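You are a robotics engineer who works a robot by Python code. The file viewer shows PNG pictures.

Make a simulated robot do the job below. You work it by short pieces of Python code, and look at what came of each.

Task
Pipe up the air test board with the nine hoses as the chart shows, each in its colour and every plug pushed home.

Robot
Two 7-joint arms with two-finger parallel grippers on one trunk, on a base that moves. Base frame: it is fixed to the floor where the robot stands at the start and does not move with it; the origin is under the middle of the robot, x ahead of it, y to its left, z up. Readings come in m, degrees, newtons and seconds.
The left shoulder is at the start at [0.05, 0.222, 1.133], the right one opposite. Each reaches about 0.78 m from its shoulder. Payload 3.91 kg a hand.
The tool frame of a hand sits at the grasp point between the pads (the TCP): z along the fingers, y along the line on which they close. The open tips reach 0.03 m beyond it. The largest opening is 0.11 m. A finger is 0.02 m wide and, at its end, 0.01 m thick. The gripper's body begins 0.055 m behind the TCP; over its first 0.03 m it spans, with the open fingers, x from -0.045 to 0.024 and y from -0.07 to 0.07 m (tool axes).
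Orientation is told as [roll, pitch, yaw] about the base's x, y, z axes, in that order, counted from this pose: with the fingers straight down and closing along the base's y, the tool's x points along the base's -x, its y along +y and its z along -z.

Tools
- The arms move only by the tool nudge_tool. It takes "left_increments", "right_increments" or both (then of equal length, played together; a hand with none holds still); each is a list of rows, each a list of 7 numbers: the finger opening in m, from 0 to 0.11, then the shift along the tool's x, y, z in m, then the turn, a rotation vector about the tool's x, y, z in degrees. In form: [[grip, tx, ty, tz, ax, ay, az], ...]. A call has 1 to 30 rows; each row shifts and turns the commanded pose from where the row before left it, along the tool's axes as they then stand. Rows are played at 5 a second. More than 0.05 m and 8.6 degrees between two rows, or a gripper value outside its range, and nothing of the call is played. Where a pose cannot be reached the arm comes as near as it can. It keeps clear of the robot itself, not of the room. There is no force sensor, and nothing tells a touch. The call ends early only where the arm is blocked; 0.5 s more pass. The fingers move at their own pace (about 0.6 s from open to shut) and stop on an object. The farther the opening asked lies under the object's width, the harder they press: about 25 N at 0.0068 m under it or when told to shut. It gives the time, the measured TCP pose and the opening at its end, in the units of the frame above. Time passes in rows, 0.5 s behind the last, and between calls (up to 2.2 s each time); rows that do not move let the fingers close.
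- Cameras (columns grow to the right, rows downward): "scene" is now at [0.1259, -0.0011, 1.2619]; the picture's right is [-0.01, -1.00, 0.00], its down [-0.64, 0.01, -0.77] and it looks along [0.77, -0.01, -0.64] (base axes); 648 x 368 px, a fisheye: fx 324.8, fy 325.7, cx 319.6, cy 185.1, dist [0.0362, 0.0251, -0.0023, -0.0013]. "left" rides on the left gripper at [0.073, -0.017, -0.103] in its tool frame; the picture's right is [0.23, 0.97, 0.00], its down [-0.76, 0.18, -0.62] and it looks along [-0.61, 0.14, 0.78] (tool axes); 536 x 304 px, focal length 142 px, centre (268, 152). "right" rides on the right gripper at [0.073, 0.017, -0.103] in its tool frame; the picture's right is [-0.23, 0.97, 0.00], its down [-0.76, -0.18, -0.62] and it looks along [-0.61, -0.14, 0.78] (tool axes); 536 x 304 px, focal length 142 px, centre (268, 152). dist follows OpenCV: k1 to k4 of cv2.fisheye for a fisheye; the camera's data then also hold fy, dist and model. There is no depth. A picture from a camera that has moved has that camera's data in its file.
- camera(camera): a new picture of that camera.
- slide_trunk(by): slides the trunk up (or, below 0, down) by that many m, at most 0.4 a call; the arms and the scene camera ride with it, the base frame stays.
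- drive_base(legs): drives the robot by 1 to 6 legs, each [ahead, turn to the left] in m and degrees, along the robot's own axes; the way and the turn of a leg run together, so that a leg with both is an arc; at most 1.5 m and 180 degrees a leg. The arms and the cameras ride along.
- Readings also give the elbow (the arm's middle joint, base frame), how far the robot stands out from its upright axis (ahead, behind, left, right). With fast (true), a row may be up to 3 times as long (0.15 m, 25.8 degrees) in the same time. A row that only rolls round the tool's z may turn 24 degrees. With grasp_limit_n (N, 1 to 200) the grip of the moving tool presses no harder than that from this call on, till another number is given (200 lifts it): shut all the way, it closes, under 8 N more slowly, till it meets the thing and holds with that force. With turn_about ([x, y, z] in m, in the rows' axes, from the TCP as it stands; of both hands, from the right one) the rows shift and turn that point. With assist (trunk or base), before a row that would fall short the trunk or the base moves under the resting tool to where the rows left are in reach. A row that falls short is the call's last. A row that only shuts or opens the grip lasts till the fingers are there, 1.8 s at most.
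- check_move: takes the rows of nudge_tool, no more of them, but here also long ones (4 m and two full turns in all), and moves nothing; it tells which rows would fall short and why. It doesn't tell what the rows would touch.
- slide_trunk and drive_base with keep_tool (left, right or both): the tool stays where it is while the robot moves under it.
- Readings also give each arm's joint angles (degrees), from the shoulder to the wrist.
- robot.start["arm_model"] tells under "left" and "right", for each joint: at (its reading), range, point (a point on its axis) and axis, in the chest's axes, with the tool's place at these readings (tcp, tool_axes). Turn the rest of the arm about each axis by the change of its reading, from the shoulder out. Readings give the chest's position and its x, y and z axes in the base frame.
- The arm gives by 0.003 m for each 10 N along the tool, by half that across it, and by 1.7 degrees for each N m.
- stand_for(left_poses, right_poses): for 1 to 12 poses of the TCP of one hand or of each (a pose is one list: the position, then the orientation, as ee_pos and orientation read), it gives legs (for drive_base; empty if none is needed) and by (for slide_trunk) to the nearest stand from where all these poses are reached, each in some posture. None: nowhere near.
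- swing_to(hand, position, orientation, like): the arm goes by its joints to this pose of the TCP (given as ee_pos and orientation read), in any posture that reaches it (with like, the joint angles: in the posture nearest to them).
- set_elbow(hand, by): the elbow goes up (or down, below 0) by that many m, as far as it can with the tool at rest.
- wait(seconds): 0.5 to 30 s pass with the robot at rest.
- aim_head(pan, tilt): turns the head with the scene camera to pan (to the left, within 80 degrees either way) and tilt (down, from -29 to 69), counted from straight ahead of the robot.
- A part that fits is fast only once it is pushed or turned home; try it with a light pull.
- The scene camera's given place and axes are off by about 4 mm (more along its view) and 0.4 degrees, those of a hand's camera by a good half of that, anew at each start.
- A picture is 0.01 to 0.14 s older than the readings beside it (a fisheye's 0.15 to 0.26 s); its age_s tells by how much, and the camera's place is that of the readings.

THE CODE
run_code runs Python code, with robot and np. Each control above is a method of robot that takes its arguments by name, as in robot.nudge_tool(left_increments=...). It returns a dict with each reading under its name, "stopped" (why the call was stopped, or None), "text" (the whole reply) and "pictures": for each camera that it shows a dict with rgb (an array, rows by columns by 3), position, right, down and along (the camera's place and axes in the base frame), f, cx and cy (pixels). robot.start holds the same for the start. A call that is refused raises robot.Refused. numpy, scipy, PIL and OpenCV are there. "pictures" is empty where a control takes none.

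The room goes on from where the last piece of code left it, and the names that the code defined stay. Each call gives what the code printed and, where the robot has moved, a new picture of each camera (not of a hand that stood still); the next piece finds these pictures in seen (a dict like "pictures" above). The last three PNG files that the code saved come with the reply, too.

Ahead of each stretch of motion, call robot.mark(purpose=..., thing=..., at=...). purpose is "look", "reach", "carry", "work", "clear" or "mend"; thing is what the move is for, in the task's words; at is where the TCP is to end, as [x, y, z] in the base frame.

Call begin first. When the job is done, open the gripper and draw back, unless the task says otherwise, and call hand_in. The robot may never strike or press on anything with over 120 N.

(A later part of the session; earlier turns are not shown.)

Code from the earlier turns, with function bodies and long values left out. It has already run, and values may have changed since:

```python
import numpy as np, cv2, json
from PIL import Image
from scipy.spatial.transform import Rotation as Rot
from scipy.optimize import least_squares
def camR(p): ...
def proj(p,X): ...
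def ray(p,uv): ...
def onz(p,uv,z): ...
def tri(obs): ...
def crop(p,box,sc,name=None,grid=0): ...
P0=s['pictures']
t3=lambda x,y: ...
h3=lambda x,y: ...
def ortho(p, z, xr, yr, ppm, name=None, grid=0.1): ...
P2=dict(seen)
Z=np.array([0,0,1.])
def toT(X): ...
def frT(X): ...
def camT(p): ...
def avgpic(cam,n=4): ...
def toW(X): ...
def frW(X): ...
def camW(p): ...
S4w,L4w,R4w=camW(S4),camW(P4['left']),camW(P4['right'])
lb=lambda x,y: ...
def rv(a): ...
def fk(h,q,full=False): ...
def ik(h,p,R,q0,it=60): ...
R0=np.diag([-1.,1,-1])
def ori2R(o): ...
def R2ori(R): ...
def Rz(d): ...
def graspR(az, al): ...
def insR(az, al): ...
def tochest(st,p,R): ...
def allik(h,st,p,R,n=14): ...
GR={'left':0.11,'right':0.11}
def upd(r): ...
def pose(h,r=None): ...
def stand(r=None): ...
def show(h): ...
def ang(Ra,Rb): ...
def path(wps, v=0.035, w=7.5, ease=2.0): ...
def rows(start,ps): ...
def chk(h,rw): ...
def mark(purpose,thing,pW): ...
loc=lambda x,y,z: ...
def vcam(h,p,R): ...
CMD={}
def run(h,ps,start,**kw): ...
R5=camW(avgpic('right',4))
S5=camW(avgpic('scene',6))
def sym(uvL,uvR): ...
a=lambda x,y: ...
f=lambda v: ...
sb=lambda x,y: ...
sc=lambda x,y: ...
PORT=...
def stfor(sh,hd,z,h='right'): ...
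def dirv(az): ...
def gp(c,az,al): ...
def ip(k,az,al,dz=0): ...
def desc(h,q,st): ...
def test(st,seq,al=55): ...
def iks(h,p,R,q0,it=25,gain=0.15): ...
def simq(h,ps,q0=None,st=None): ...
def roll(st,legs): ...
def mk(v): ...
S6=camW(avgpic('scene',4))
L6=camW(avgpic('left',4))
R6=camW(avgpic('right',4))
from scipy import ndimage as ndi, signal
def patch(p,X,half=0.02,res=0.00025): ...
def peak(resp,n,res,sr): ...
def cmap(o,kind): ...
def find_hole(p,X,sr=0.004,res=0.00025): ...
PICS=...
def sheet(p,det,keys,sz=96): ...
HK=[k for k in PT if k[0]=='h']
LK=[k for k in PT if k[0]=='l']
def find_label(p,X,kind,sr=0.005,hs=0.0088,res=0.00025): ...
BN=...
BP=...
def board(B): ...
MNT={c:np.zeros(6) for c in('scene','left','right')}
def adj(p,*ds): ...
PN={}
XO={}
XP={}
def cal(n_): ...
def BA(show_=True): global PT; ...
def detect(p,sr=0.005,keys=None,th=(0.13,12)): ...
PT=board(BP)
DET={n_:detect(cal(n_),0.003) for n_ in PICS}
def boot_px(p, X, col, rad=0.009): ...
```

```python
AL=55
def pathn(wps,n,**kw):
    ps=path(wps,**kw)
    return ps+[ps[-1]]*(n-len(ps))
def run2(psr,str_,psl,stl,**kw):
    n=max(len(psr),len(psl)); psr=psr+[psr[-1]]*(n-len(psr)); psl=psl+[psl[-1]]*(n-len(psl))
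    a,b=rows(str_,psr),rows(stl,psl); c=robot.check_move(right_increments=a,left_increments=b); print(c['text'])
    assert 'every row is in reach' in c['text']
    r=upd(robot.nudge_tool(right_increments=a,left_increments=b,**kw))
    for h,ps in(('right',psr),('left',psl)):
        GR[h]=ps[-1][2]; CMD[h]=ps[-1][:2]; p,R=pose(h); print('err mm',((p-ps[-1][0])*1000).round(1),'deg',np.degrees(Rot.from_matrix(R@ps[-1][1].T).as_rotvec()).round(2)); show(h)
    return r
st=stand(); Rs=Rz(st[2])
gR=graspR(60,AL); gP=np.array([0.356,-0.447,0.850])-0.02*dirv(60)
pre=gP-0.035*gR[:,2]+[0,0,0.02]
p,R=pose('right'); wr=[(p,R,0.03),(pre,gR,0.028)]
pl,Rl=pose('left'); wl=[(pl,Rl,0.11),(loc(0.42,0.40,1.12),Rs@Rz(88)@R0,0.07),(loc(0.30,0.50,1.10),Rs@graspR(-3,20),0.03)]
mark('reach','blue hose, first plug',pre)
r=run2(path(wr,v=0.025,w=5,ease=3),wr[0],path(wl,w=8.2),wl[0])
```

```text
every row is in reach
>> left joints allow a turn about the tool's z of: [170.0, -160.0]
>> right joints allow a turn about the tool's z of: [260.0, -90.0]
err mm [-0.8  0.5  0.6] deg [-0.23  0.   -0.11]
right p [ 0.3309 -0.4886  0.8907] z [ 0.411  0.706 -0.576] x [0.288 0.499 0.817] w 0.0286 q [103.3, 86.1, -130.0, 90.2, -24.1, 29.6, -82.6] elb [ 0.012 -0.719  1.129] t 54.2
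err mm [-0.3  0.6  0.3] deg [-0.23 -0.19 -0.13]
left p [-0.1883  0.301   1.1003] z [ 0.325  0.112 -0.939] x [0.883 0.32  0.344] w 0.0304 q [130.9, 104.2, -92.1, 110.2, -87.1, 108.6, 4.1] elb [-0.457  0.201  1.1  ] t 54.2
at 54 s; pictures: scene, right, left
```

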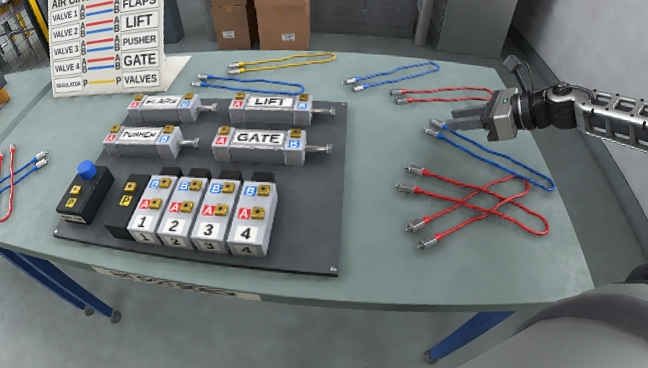

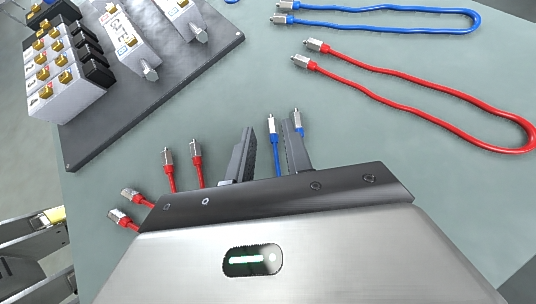

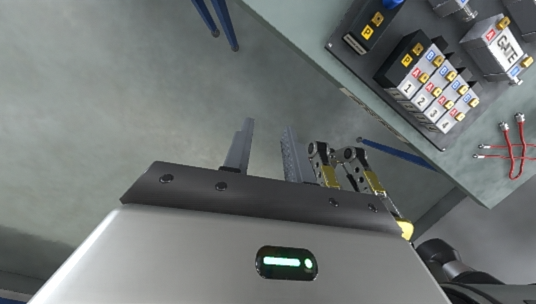

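```python
def grab(name,cam,n=3):
    PICS[name]=(cam,camW(avgpic(cam,n))); return cal(name)
R7=grab('R7','right'); S7=grab('S7','scene'); L7=grab('L7','left')
crop(R7,(225,95,325,190),13,'a.png',5); crop(R7,(95,0,345,240),6,'b.png',10); crop(S7,(410,45,560,165),11,'c.png',10);
```

```text
at 54 s; pictures: a.png, b.png, c.png
```

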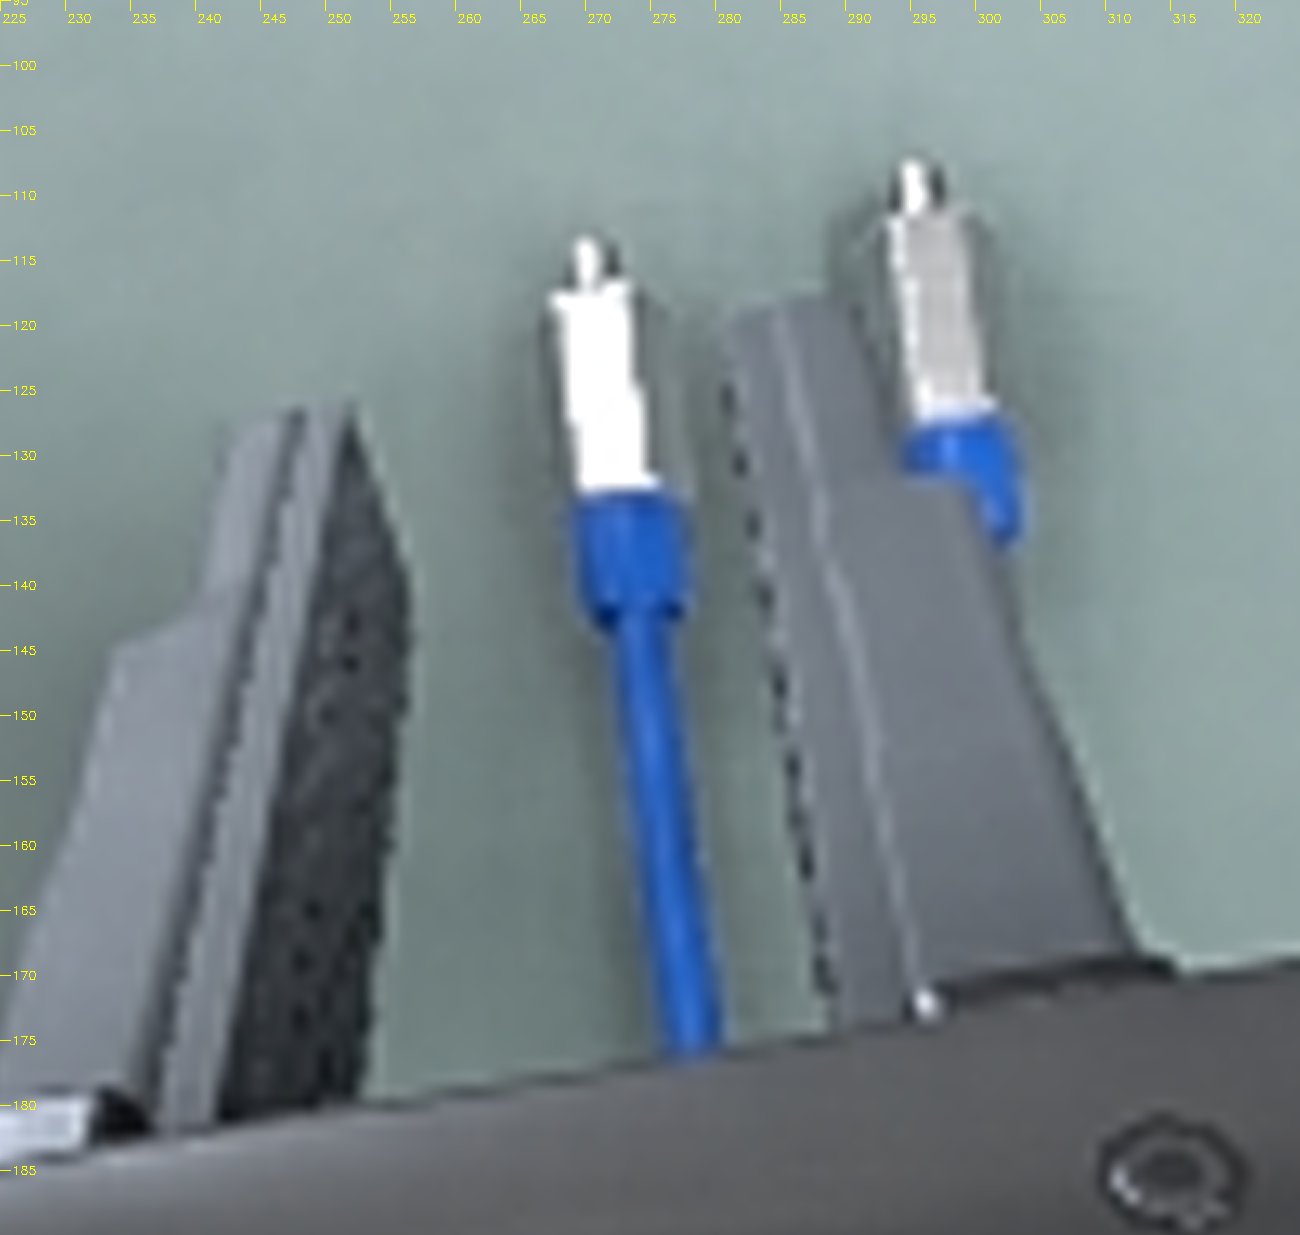

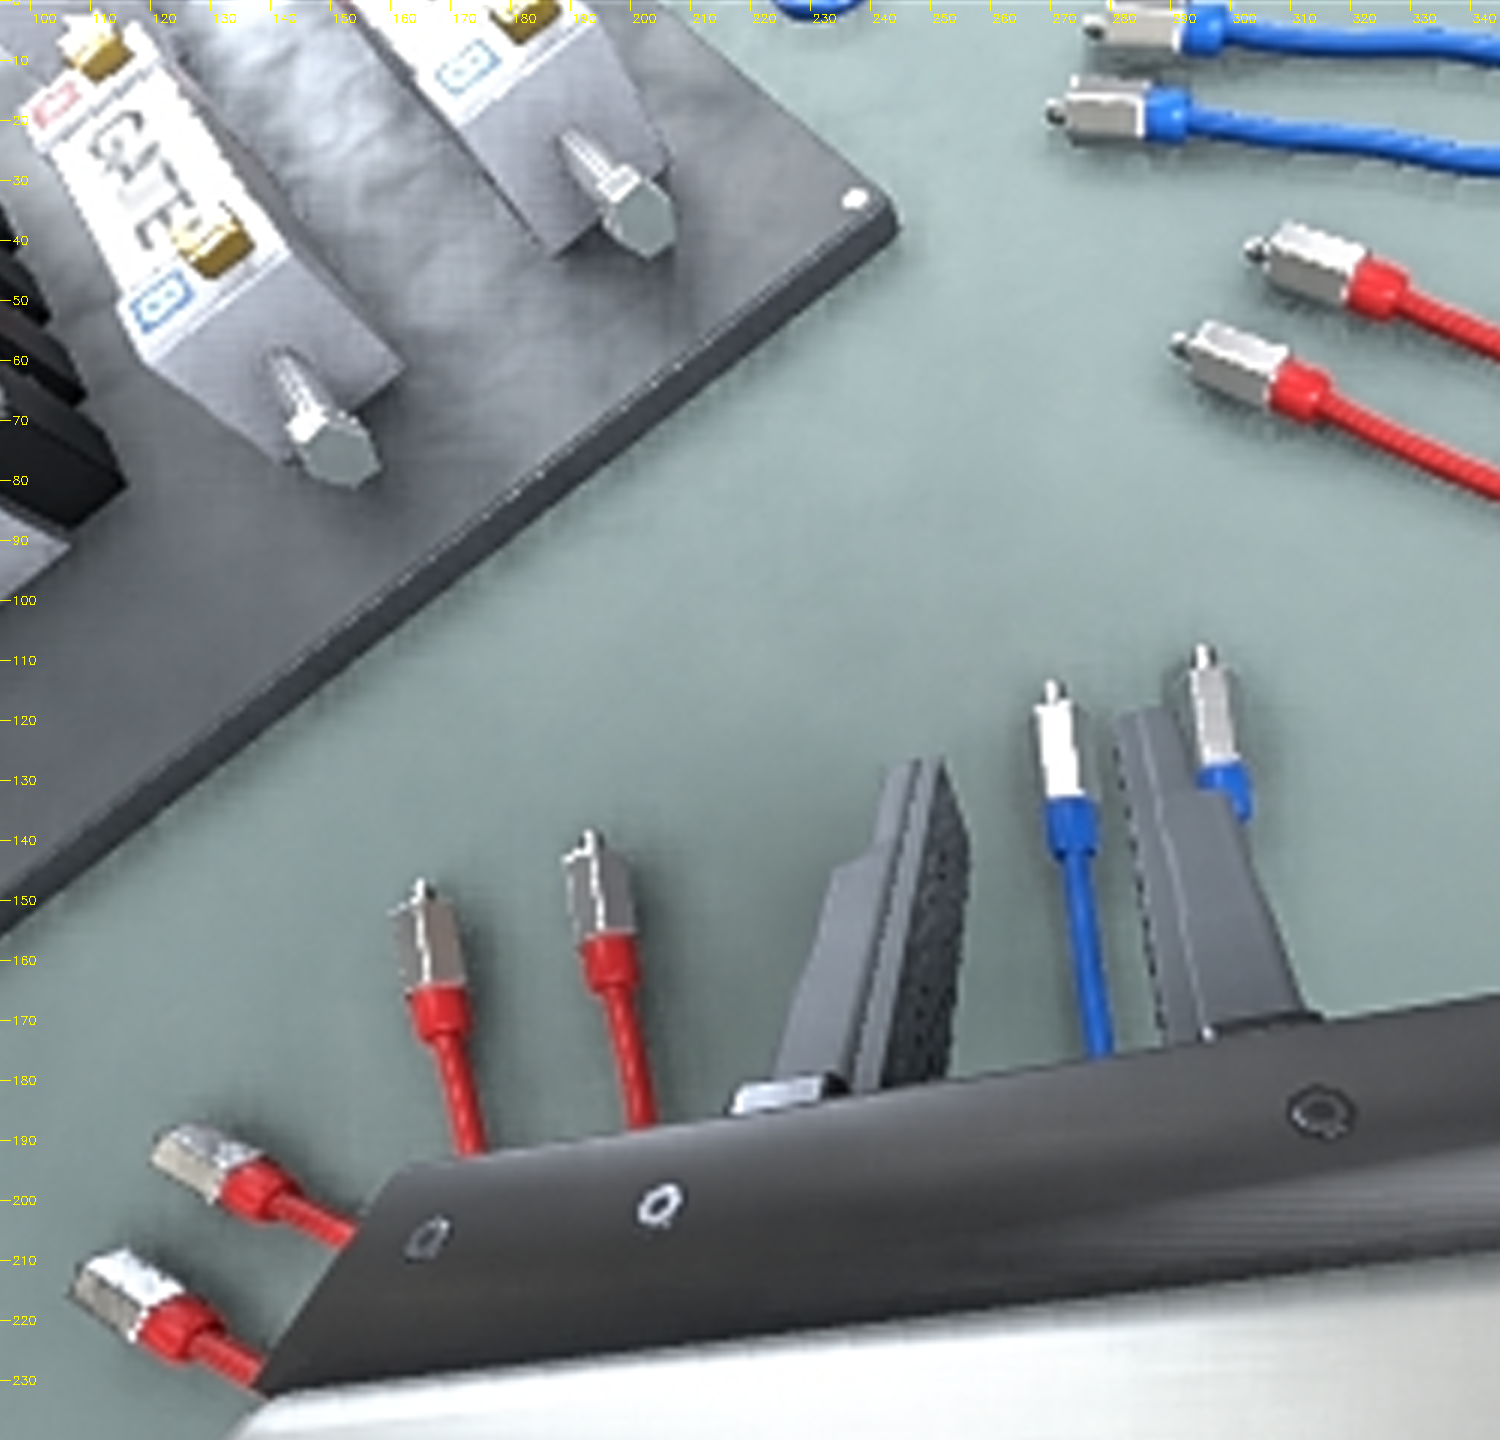

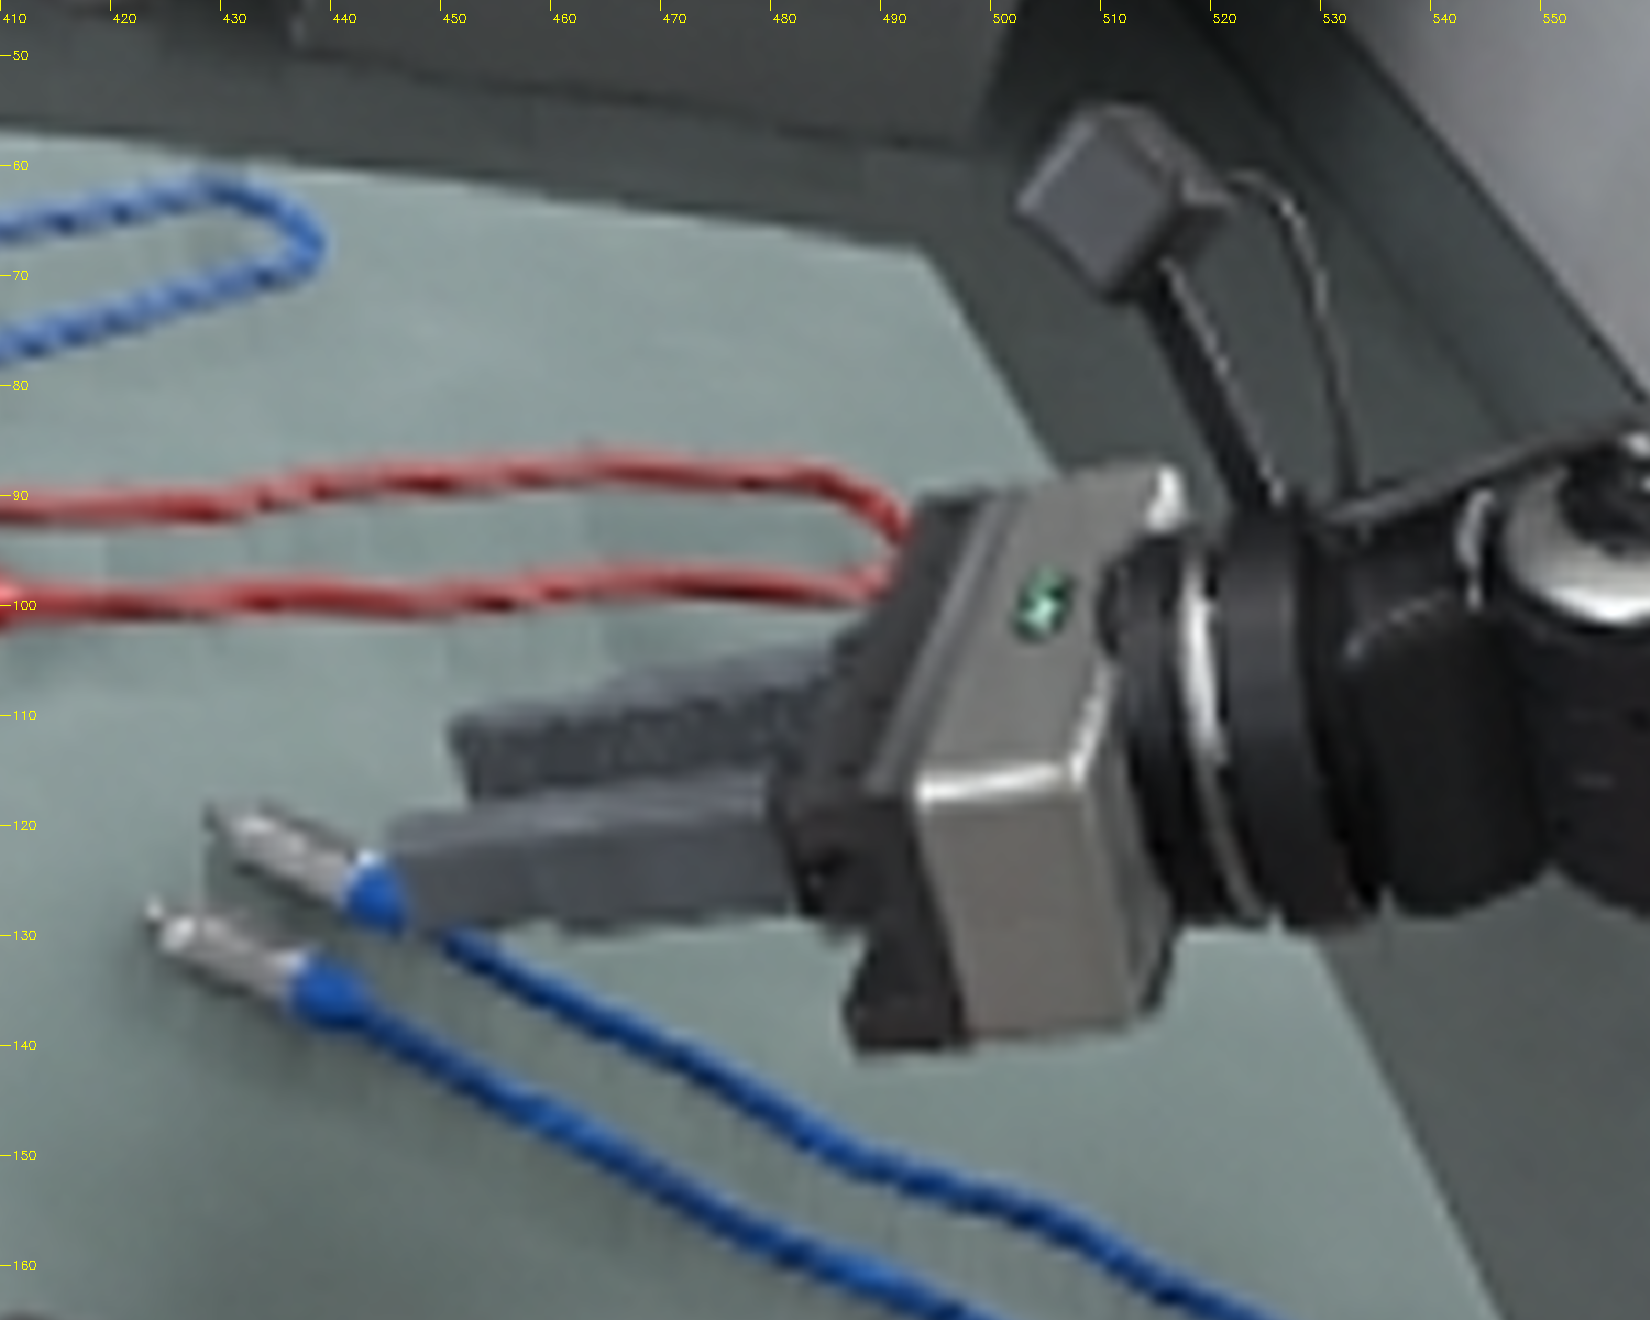

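```python
for n_ in('R7','S7','L7'): DET[n_]=detect(cal(n_),0.004)
def addboot(k,X,col,ns):
    XP[k]=np.array(X,float)
    for n_ in ns: XO.setdefault(n_,{})[k]=boot_px(cal(n_),XP[k],col,0.008)
addboot('Ra1',[0.2418,-0.413,0.8305],'r',['S5','S6','R6','R7','S7']); addboot('Ra2',[0.199,-0.3935,0.83],'r',['S5','S6','R6','R7','S7'])
addboot('Rb1',[0.1385,-0.4014,0.831],'r',['S5','S6','R6','R7','S7']); addboot('Rb2',[0.1083,-0.4177,0.831],'r',['S5','S6','R6','R7','S7'])
addboot('Br2',[0.3483,-0.46,0.83],'b',['S5','S6','R7','S7']); addboot('Rf2',[0.467,-0.41,0.83],'r',['S5','S6','R7','S7'])
BA()
def toolcam(n_,h,r=None):
    # the calibrated camera in tool axes
    c,C=HC0[h]; q=adj(dict(position=c,right=C[:,0],down=C[:,1],along=C[:,2],f=142.3,cx=268.,cy=152.),MNT[h]); return q
def orth(M): return Rot.from_matrix(M).as_matrix()
HC0={'right':(np.array([0.0733,0.0171,-0.1030]),orth(np.array([[-0.2280,0.9737,0],[-0.7618,-0.1784,-0.6228],[-0.6064,-0.1420,0.7824]]).T)),
     'left':(np.array([0.0733,-0.0171,-0.1030]),orth(np.array([[0.2280,0.9737,0],[-0.7618,0.1784,-0.6228],[-0.6064,0.1420,0.7824]]).T))}
for h,n_ in(('right','R7'),('left','L7')):
    p,R=pose(h); c=PICS[n_][1]; print(h,R.T@(c['position']-p),(R.T@camR(c)).T.ravel())
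tc=toolcam(None,'right')
o=crop(R7,(225,95,325,190),13,None,5)
for sg in(1,-1):
    P=np.array([[0.01,sg*0.0143,-0.04],[0.01,sg*0.0143,0.03],[-0.01,sg*0.0143,0.03],[-0.01,sg*0.0143,-0.04]]); uv=(proj(tc,P)-[225,95])*13
    cv2.polylines(o,[uv.round().astype(np.int32)],False,(255,0,0),1)
Image.fromarray(o).save('a.png')
ortho(cal('R7'),XP['Br2'][2],(0.32,0.42),(-0.50,-0.40),9000,'b.png',0.01); crop(L7,(290,0,536,290),5,'c.png',10);
```

```text
{'psi': (np.float64(-0.1784), np.float64(0.0643)), 'xA': (np.float64(0.0995), np.float64(0.0004)), 'xB': (np.float64(0.1416), np.float64(0.0004)), 'y1': (np.float64(0.0246), np.float64(0.0004)), 'pitch': (np.float64(0.056), np.float64(0.0001)), 'xc1': (np.float64(0.2723), np.float64(0.0004)), 'xc2': (np.float64(0.3821), np.float64(0.0005)), 'yPA': (np.float64(0.2074), np.float64(0.0005)), 'yGA': (np.float64(-0.0423), np.float64(0.0004)), 'dAB': (np.float64(0.132), np.float64(0.0002)), 'xRP': (np.float64(0.1098), np.float64(0.0005)), 'yRP': (np.float64(0.2042), np.float64(0.0004)), 'xVP': (np.float64(0.1266), np.float64(0.0004)), 'yVP': (np.float64(0.0866), np.float64(0.0004)), 'zv': (np.float64(0.8723), np.float64(0.0011)), 'zc': (np.float64(0.8725), np.float64(0.0011)), 'zr': (np.float64(0.8718), np.float64(0.0011)), 'dz': (np.float64(0.0076), np.float64(0.0001)), 'lvx': (np.float64(-0.0001), np.float64(0.0001)), 'lvy': (np.float64(0.0213), np.float64(0.0001)), 'lcx': (np.float64(-0.0228), np.float64(0.0002)), 'lcy': (np.float64(-0.0003), np.float64(0.0001)), 'lpx': (np.float64(-0.0241), np.float64(0.0002)), 'lpy': (np.float64(-0.0001), np.float64(0.0002)), 'zvp': (np.float64(0.8722), np.float64(0.0011))}
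scene [ 0.6 -1.3 -2.3] [-0.3  -0.03  0.2 ] sd [0.7 1.  1.1]
left [ 0.7 -0.2  1.6] [-0.    0.15 -0.07] sd [0.5 0.8 1.1]
right [ 0.8 -1.7 -1.9] [-0.15  0.06  0.18] sd [0.9 0.9 1.2]
S0 14 rms 0.34 [ 0.   0.3 -0. ] [-0.03  0.06  0.07] ['lFA']
L0 4 rms 0.15 [ 0.3 -0.2  0.3] [0.03 0.08 0.03] []
R2 1 rms 0.22 [ 0.1 -0.5  0.1] [0.05 0.03 0.1 ] []
S4 31 rms 0.2 [-0.2  0.1 -0.3] [0.01 0.01 0.03] []
L4 26 rms 0.1 [-0.   0.2 -0.4] [-0.02 -0.05 -0.02] []
R4 17 rms 0.2 [ 0.3 -0.1  0.1] [ 0.02  0.03 -0.  ] []
S5 40 rms 0.22 [0.4 0.  0.7] [-0.01 -0.04 -0.02] []
S6 42 rms 0.16 [-0.1 -0.3 -0.1] [ 0.02 -0.03 -0.05] []
L6 33 rms 0.09 [-0.2 -0.1  0.1] [ 0.02  0.01 -0.02] []
R6 9 rms 0.21 [-0.   0.4  0.2] [-0.06  0.02 -0.02] []
R7 6 rms 0.17 [-0.3 -0.  -0.5] [-0.03 -0.07 -0.05] []
S7 40 rms 0.17 [-0.1 -0.2 -0.4] [-0.01  0.   -0.02] []
L7 22 rms 0.09 [-0.1  0.1  0.1] [-0.04 -0.01  0.01] []
Ra1 [ 0.2421 -0.4127  0.8296]
Ra2 [ 0.1991 -0.3929  0.8297]
Rb1 [ 0.1387 -0.4007  0.8309]
Rb2 [ 0.1084 -0.4171  0.8306]
Br2 [ 0.3501 -0.4607  0.827 ]
Rf2 [ 0.467  -0.4092  0.8289]
right [ 0.073   0.0187 -0.1024] [-0.2296  0.9732 -0.0007 -0.7605 -0.1799 -0.6239 -0.6073 -0.1426  0.7816]
left [ 0.0748 -0.0185 -0.103 ] [ 0.2302  0.9731  0.0017 -0.7604  0.1809 -0.6237 -0.6074  0.1422  0.7816]
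at 54 s; pictures: a.png, b.png, c.png
```

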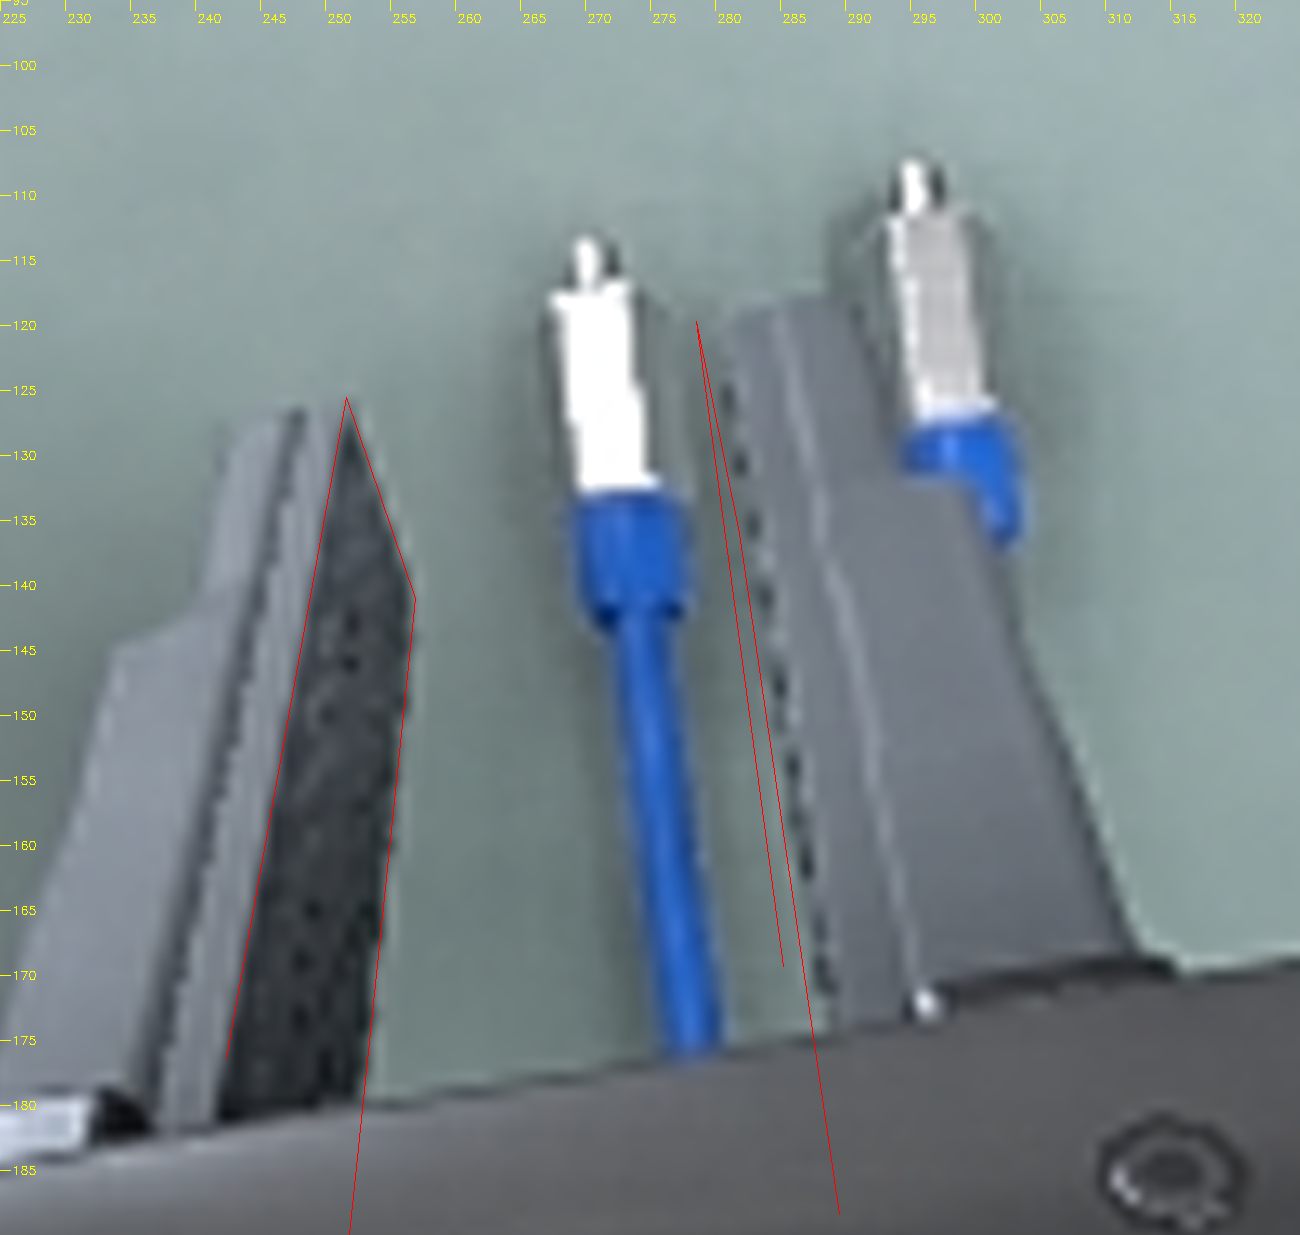

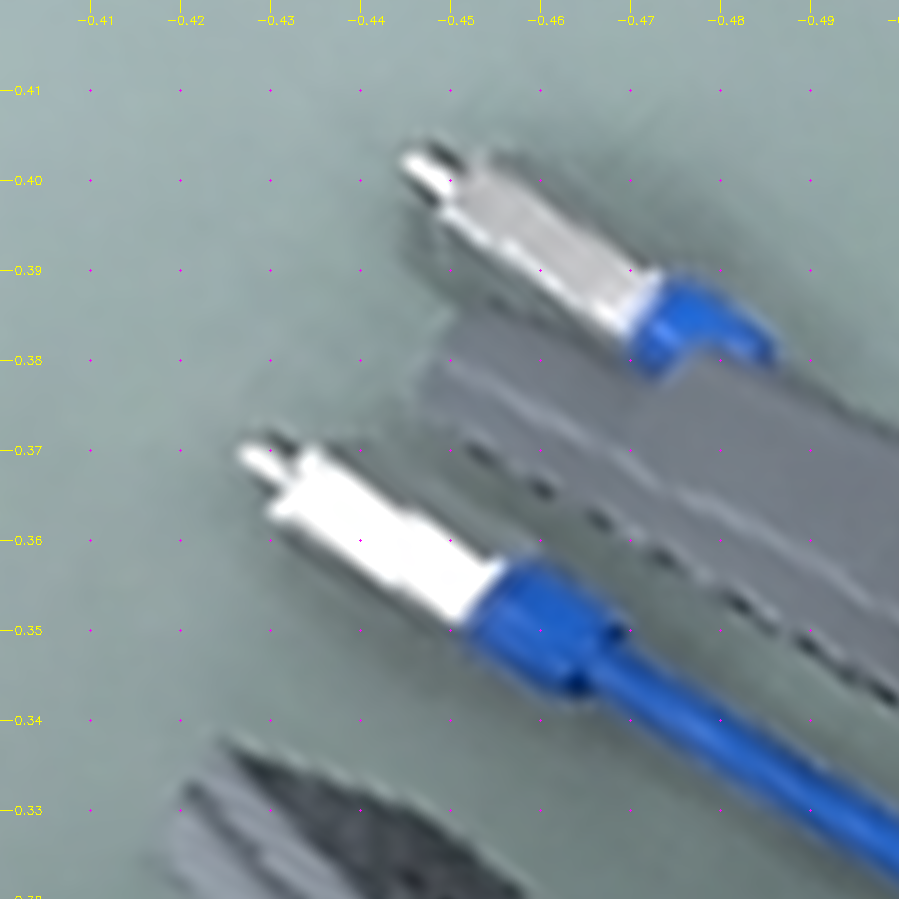

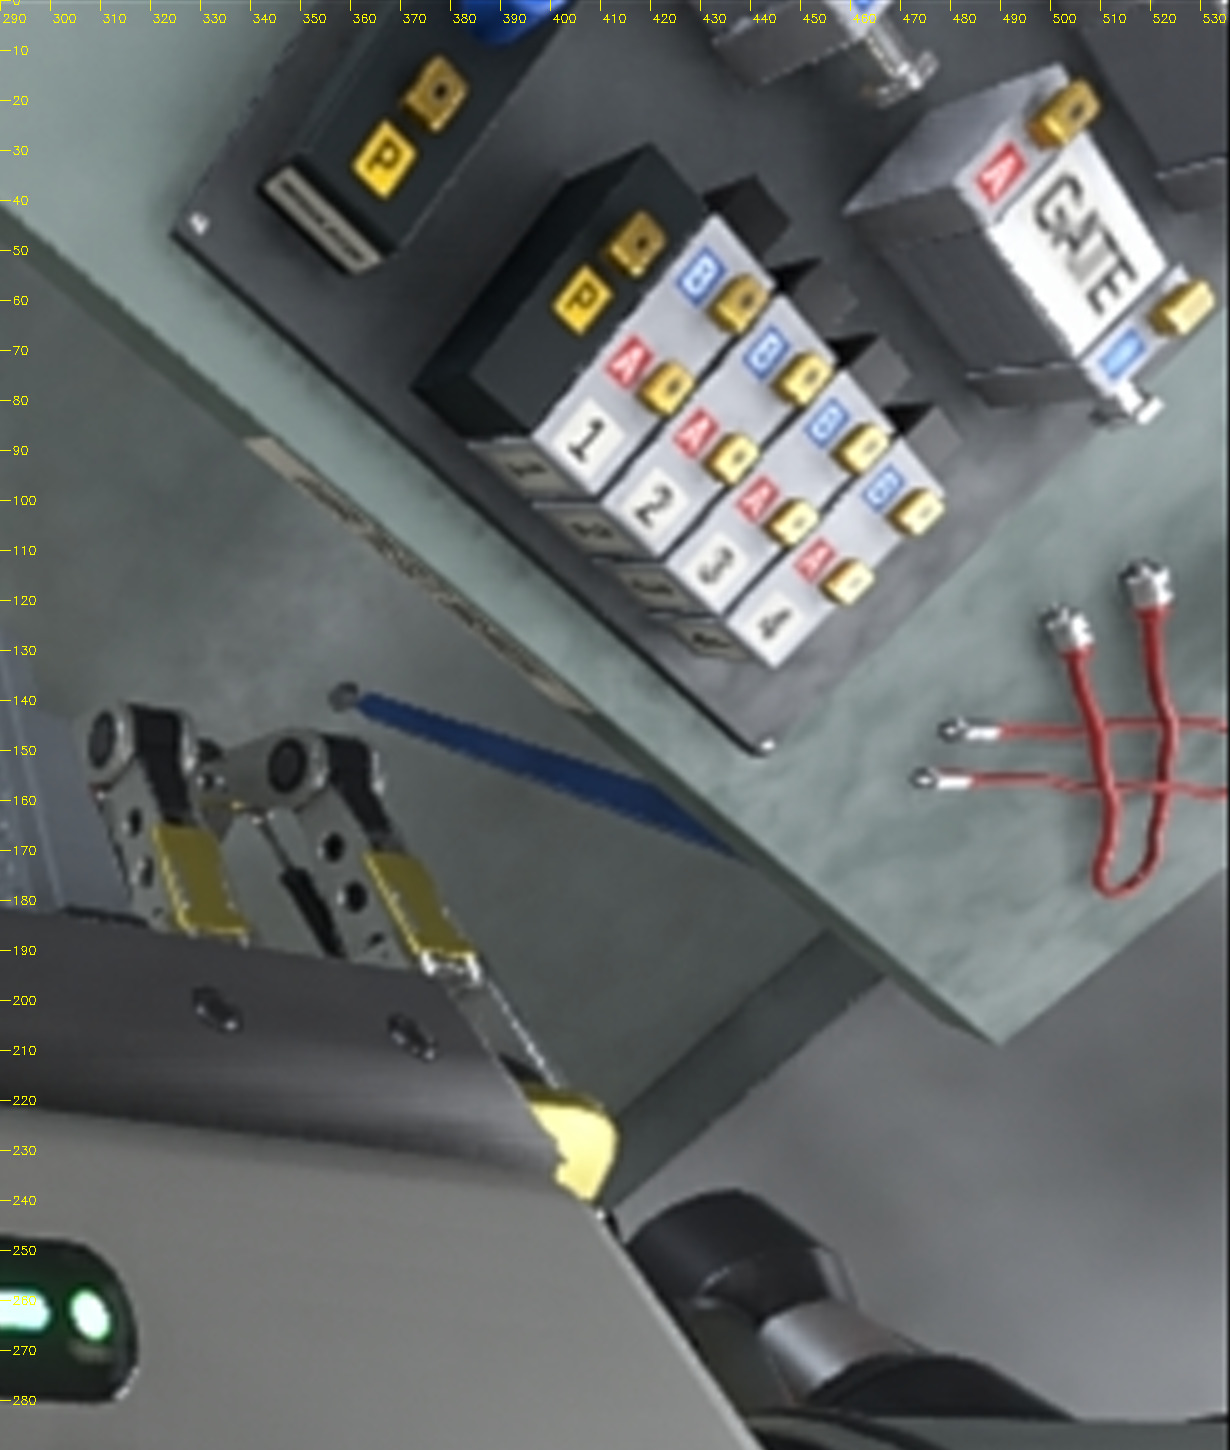

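```python
PG=dict(af=0.013,Lb=0.023,Ln=0.008,rn=0.0022,rb=0.006,Lt=0.012)
def plug_lines(tip,d,up,roll=0):
    # tip: nipple end, d: direction to the tip; returns 3D polylines
    s_=np.cross(d,up); s_/=np.linalg.norm(s_); up=np.cross(s_,d); L=[]
    ring=lambda r_,a,ang_:[tip-d*a+r_*(np.cos(t)*s_+np.sin(t)*up) for t in ang_]
    hx=np.radians(np.arange(7)*60+roll); c=np.linspace(0,2*np.pi,25); rc=PG['af']/2/np.cos(np.pi/6)
    a0=PG['Ln']; a1=a0+PG['Lb']; a2=a1+PG['Lt']
    L+=[ring(PG['rn'],0,c),ring(rc,a0,hx),ring(rc,a1,hx),ring(PG['rb'],a2,c),[tip,tip-d*0.06]]
    return [np.array(x) for x in L]
def overlay(p,lines,cen,half=22,sc=14,cols=None):
    uv=proj(p,cen); box=(uv[0]-half,uv[1]-half,uv[0]+half,uv[1]+half); box=tuple(int(round(b)) for b in box); box=(box[0],box[1],box[0]+2*half,box[1]+2*half)
    o=crop(p,box,sc,None,5)
    for i,l in enumerate(lines): cv2.polylines(o,[((proj(p,l)-box[:2])*sc*16).round().astype(np.int32)],False,(cols[i] if cols else (255,0,255)),1,cv2.LINE_AA,4)
    return o
T=[]
for k,az in(('Br2',57.5),('Rf2',107),('Ra1',78)):
    b=XP[k].copy(); d=dirv(az); tip=b+d*(PG['Lt']/2+PG['Lb']+PG['Ln'])
    T.append(np.vstack([overlay(cal(n_),plug_lines(tip,d,Z),b+d*0.015,21,14) for n_ in('R7','S7')]))
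Image.fromarray(np.hstack(T)).save('a.png')
```

```text
at 54 s; pictures: a.png
```

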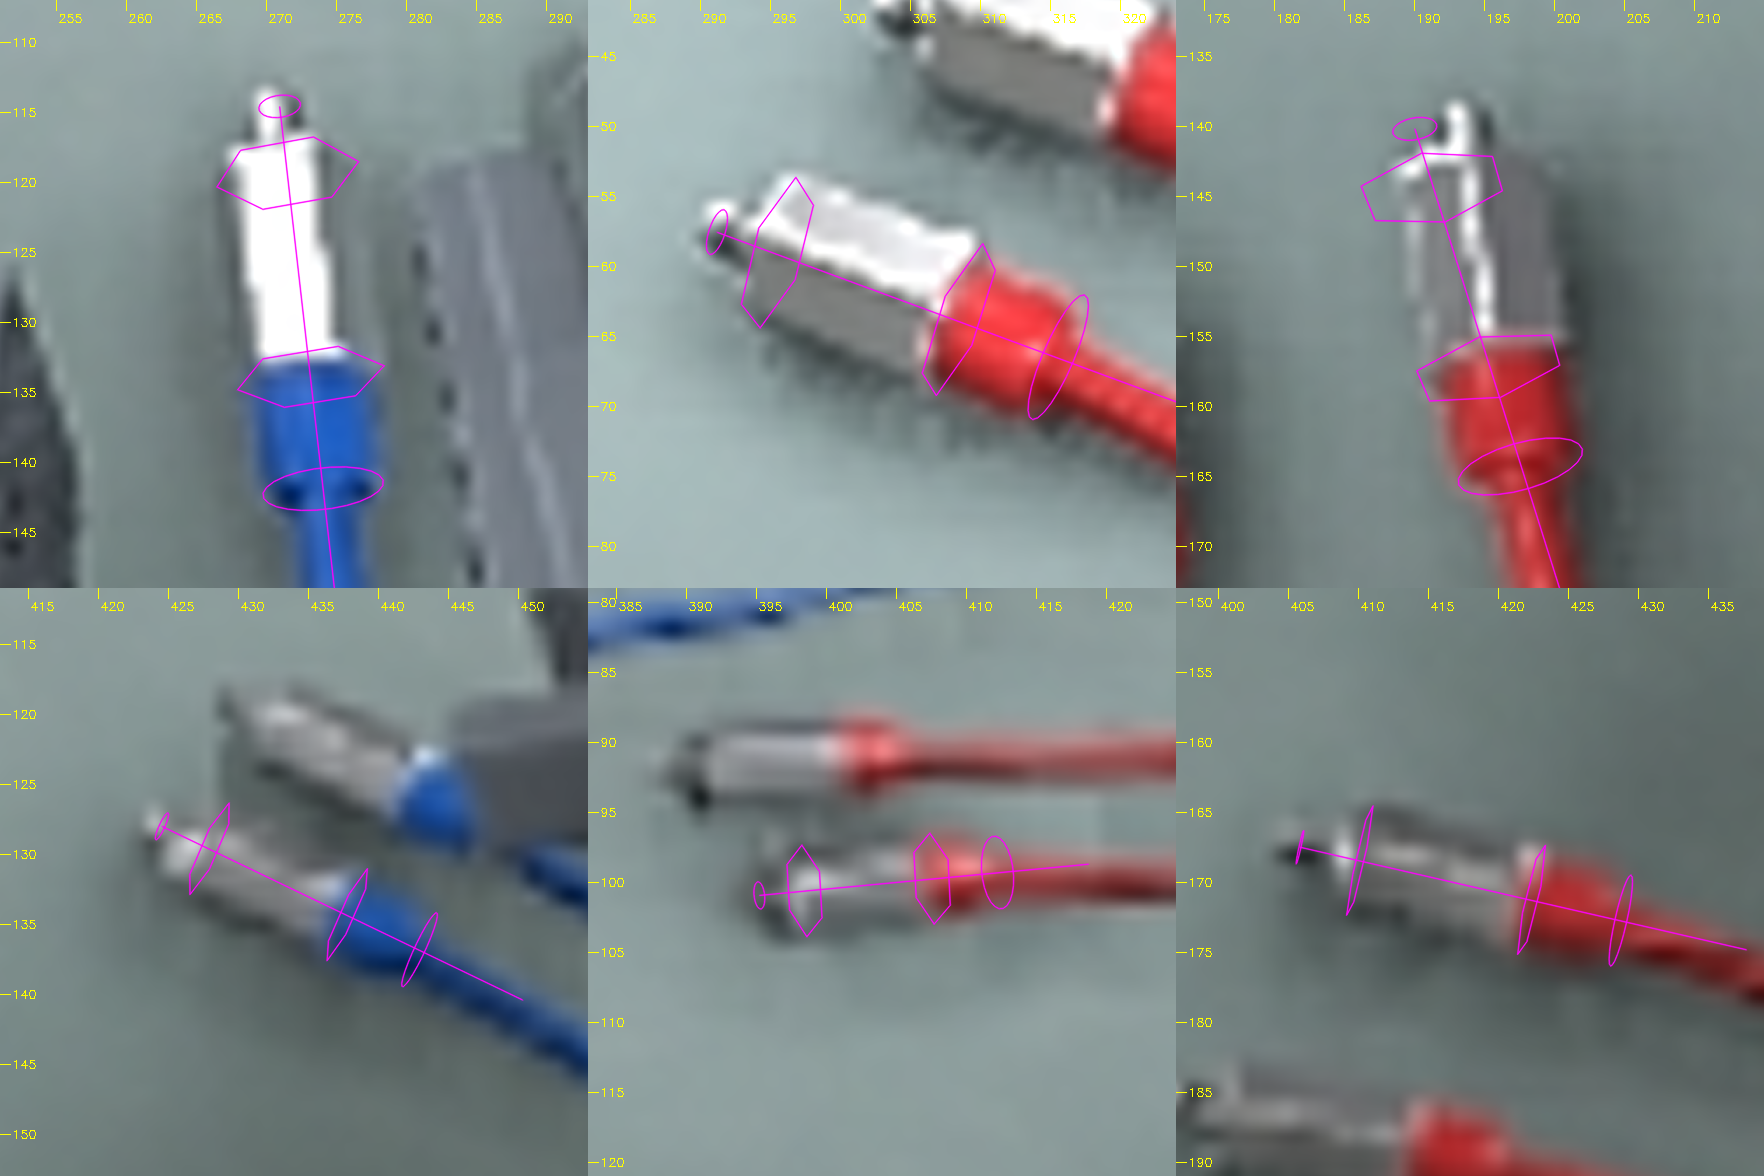

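```python
PG.update(Ln=0.0085,Lb=0.0232); ZT=0.8225; ZP=0.829
def hpose(h,n_):
    c=cal(n_); tc=toolcam(None,h); R=camR(c)@camR(tc).T; return c['position']-R@tc['position'],orth(R)
def grasp_pose(tip,az,al=None,clear=0.0015,fw=0.023):
    al=al or AL; a=np.radians(al); R=graspR(az,al); d=dirv(az)
    corner=np.array([tip[0],tip[1],ZT+clear])-fw*d
    return corner-R@[-0.01,0,0.03],R
pc,Rc=hpose('right','R7'); print(pc,pose('right')[0],CMD['right'][0],ang(Rc,pose('right')[1]))
az=58.2; tipW=np.array([0.3501,-0.4607,0.827]); tipW=onz(cal('R7'),proj(cal('R7'),tipW+dirv(58)*0.0378),ZP); print(tipW)
gP,gR=grasp_pose(tipW,az); print(gP)
wps=[(pc,Rc,0.028),(gP+[0,0,0.012]-0.006*dirv(az),gR,0.026),(gP,gR,0.026)]
mark('reach','blue hose, first plug',gP)
r=run('right',path(wps,v=0.012,ease=2),wps[0])
R8=grab('R8','right'); S8=grab('S8','scene')
Image.fromarray(np.hstack([overlay(R8,plug_lines(tipW,dirv(az),Z),tipW-0.02*dirv(az),32,14),overlay(S8,plug_lines(tipW,dirv(az),Z),tipW-0.02*dirv(az),32,14)])).save('a.png')
```

```text
[ 0.3319 -0.4892  0.8906] [ 0.3309 -0.4886  0.8907] [ 0.3317 -0.4891  0.8901] 0.15356550622387935
[ 0.3697 -0.4298  0.829 ]
[ 0.3476 -0.4653  0.8494]
>> right joints allow a turn about the tool's z of: [280.0, -90.0]
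rows 7 err mm [ 1.   1.3 -0.4] deg [-0.05  0.1   0.13]
right p [ 0.3487 -0.464   0.849 ] z [ 0.429  0.697 -0.575] x [0.303 0.489 0.818] w 0.0266 q [86.0, 78.0, -120.0, 84.7, -8.5, 24.3, -95.7] elb [ 0.047 -0.696  1.114] t 55.9
at 56 s; pictures: scene, right, a.png
```

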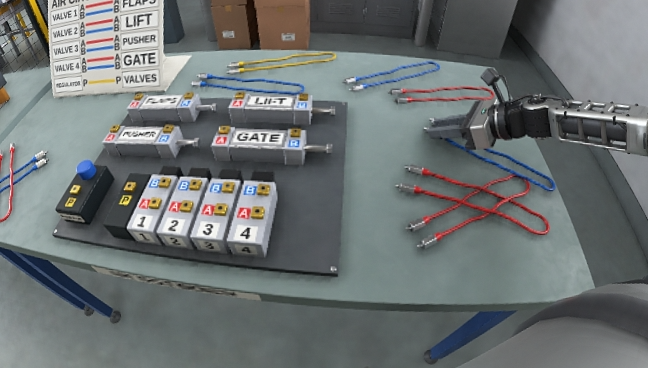

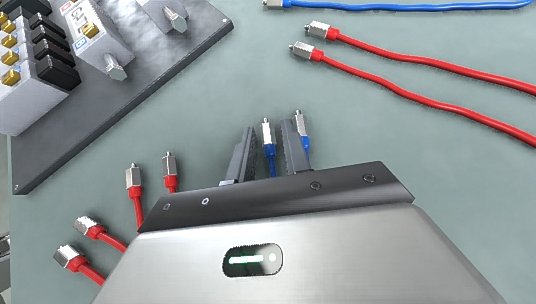

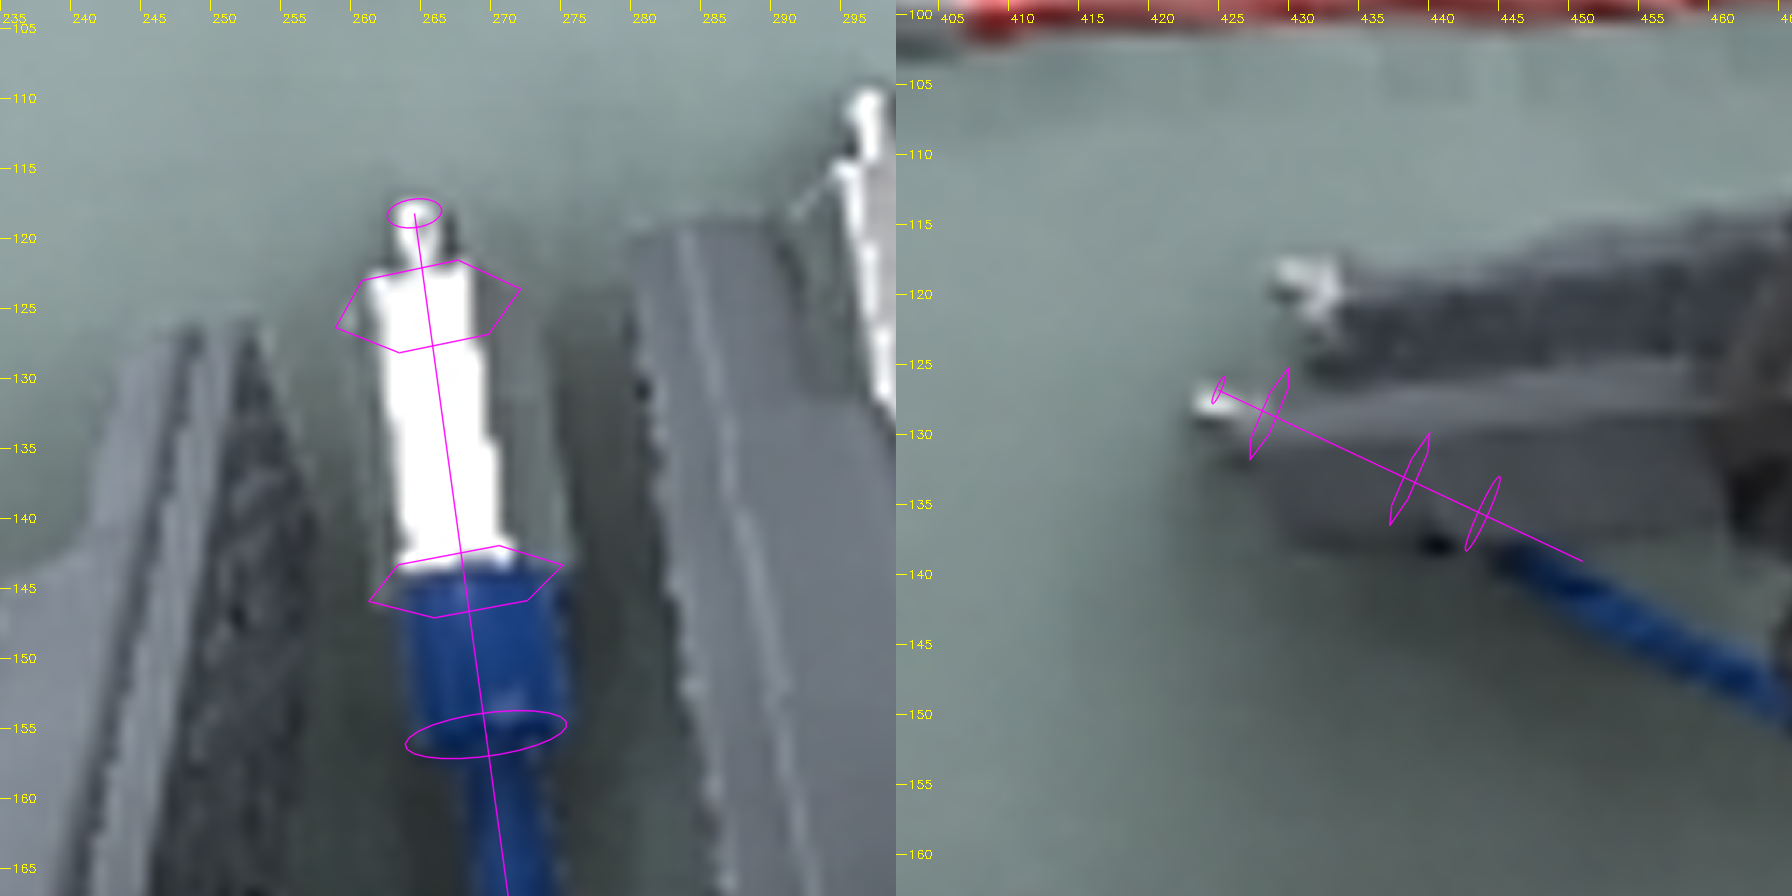

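```python
def grip(h,g):
    r=upd(robot.nudge_tool(**{h+'_increments':[[g,0,0,0,0,0,0]]})); GR[h]=g; show(h); return r
mark('reach','blue hose, first plug',gP)
r=grip('right',0.0)
R9=grab('R9','right')
dG=np.array([np.cos(np.radians(AL)),0,np.sin(np.radians(AL))]); upG=np.array([np.sin(np.radians(AL)),0,-np.cos(np.radians(AL))])
TIP0=np.array([-0.01,0,0.03])+0.023*dG+(ZP-ZT-0.0015)*upG; print(TIP0)
def handpic(n_,h):
    q=toolcam(None,h); q['rgb']=PICS[n_][1]['rgb']; return q
Image.fromarray(np.hstack([overlay(handpic(n_,'right'),plug_lines(TIP0,dG,upG),TIP0-0.02*dG,32,14) for n_ in('R8','R9')])).save('a.png')
```

```text
>> right joints allow a turn about the tool's z of: [280.0, -90.0]
right p [ 0.3488 -0.4639  0.8492] z [ 0.432  0.701 -0.568] x [0.293 0.486 0.823] w 0.0142 q [85.4, 78.1, -119.4, 84.9, -7.8, 23.9, -96.9] elb [ 0.05  -0.696  1.115] t 56.5
[0.0073 0.     0.046 ]
at 57 s; pictures: scene, right, a.png
```

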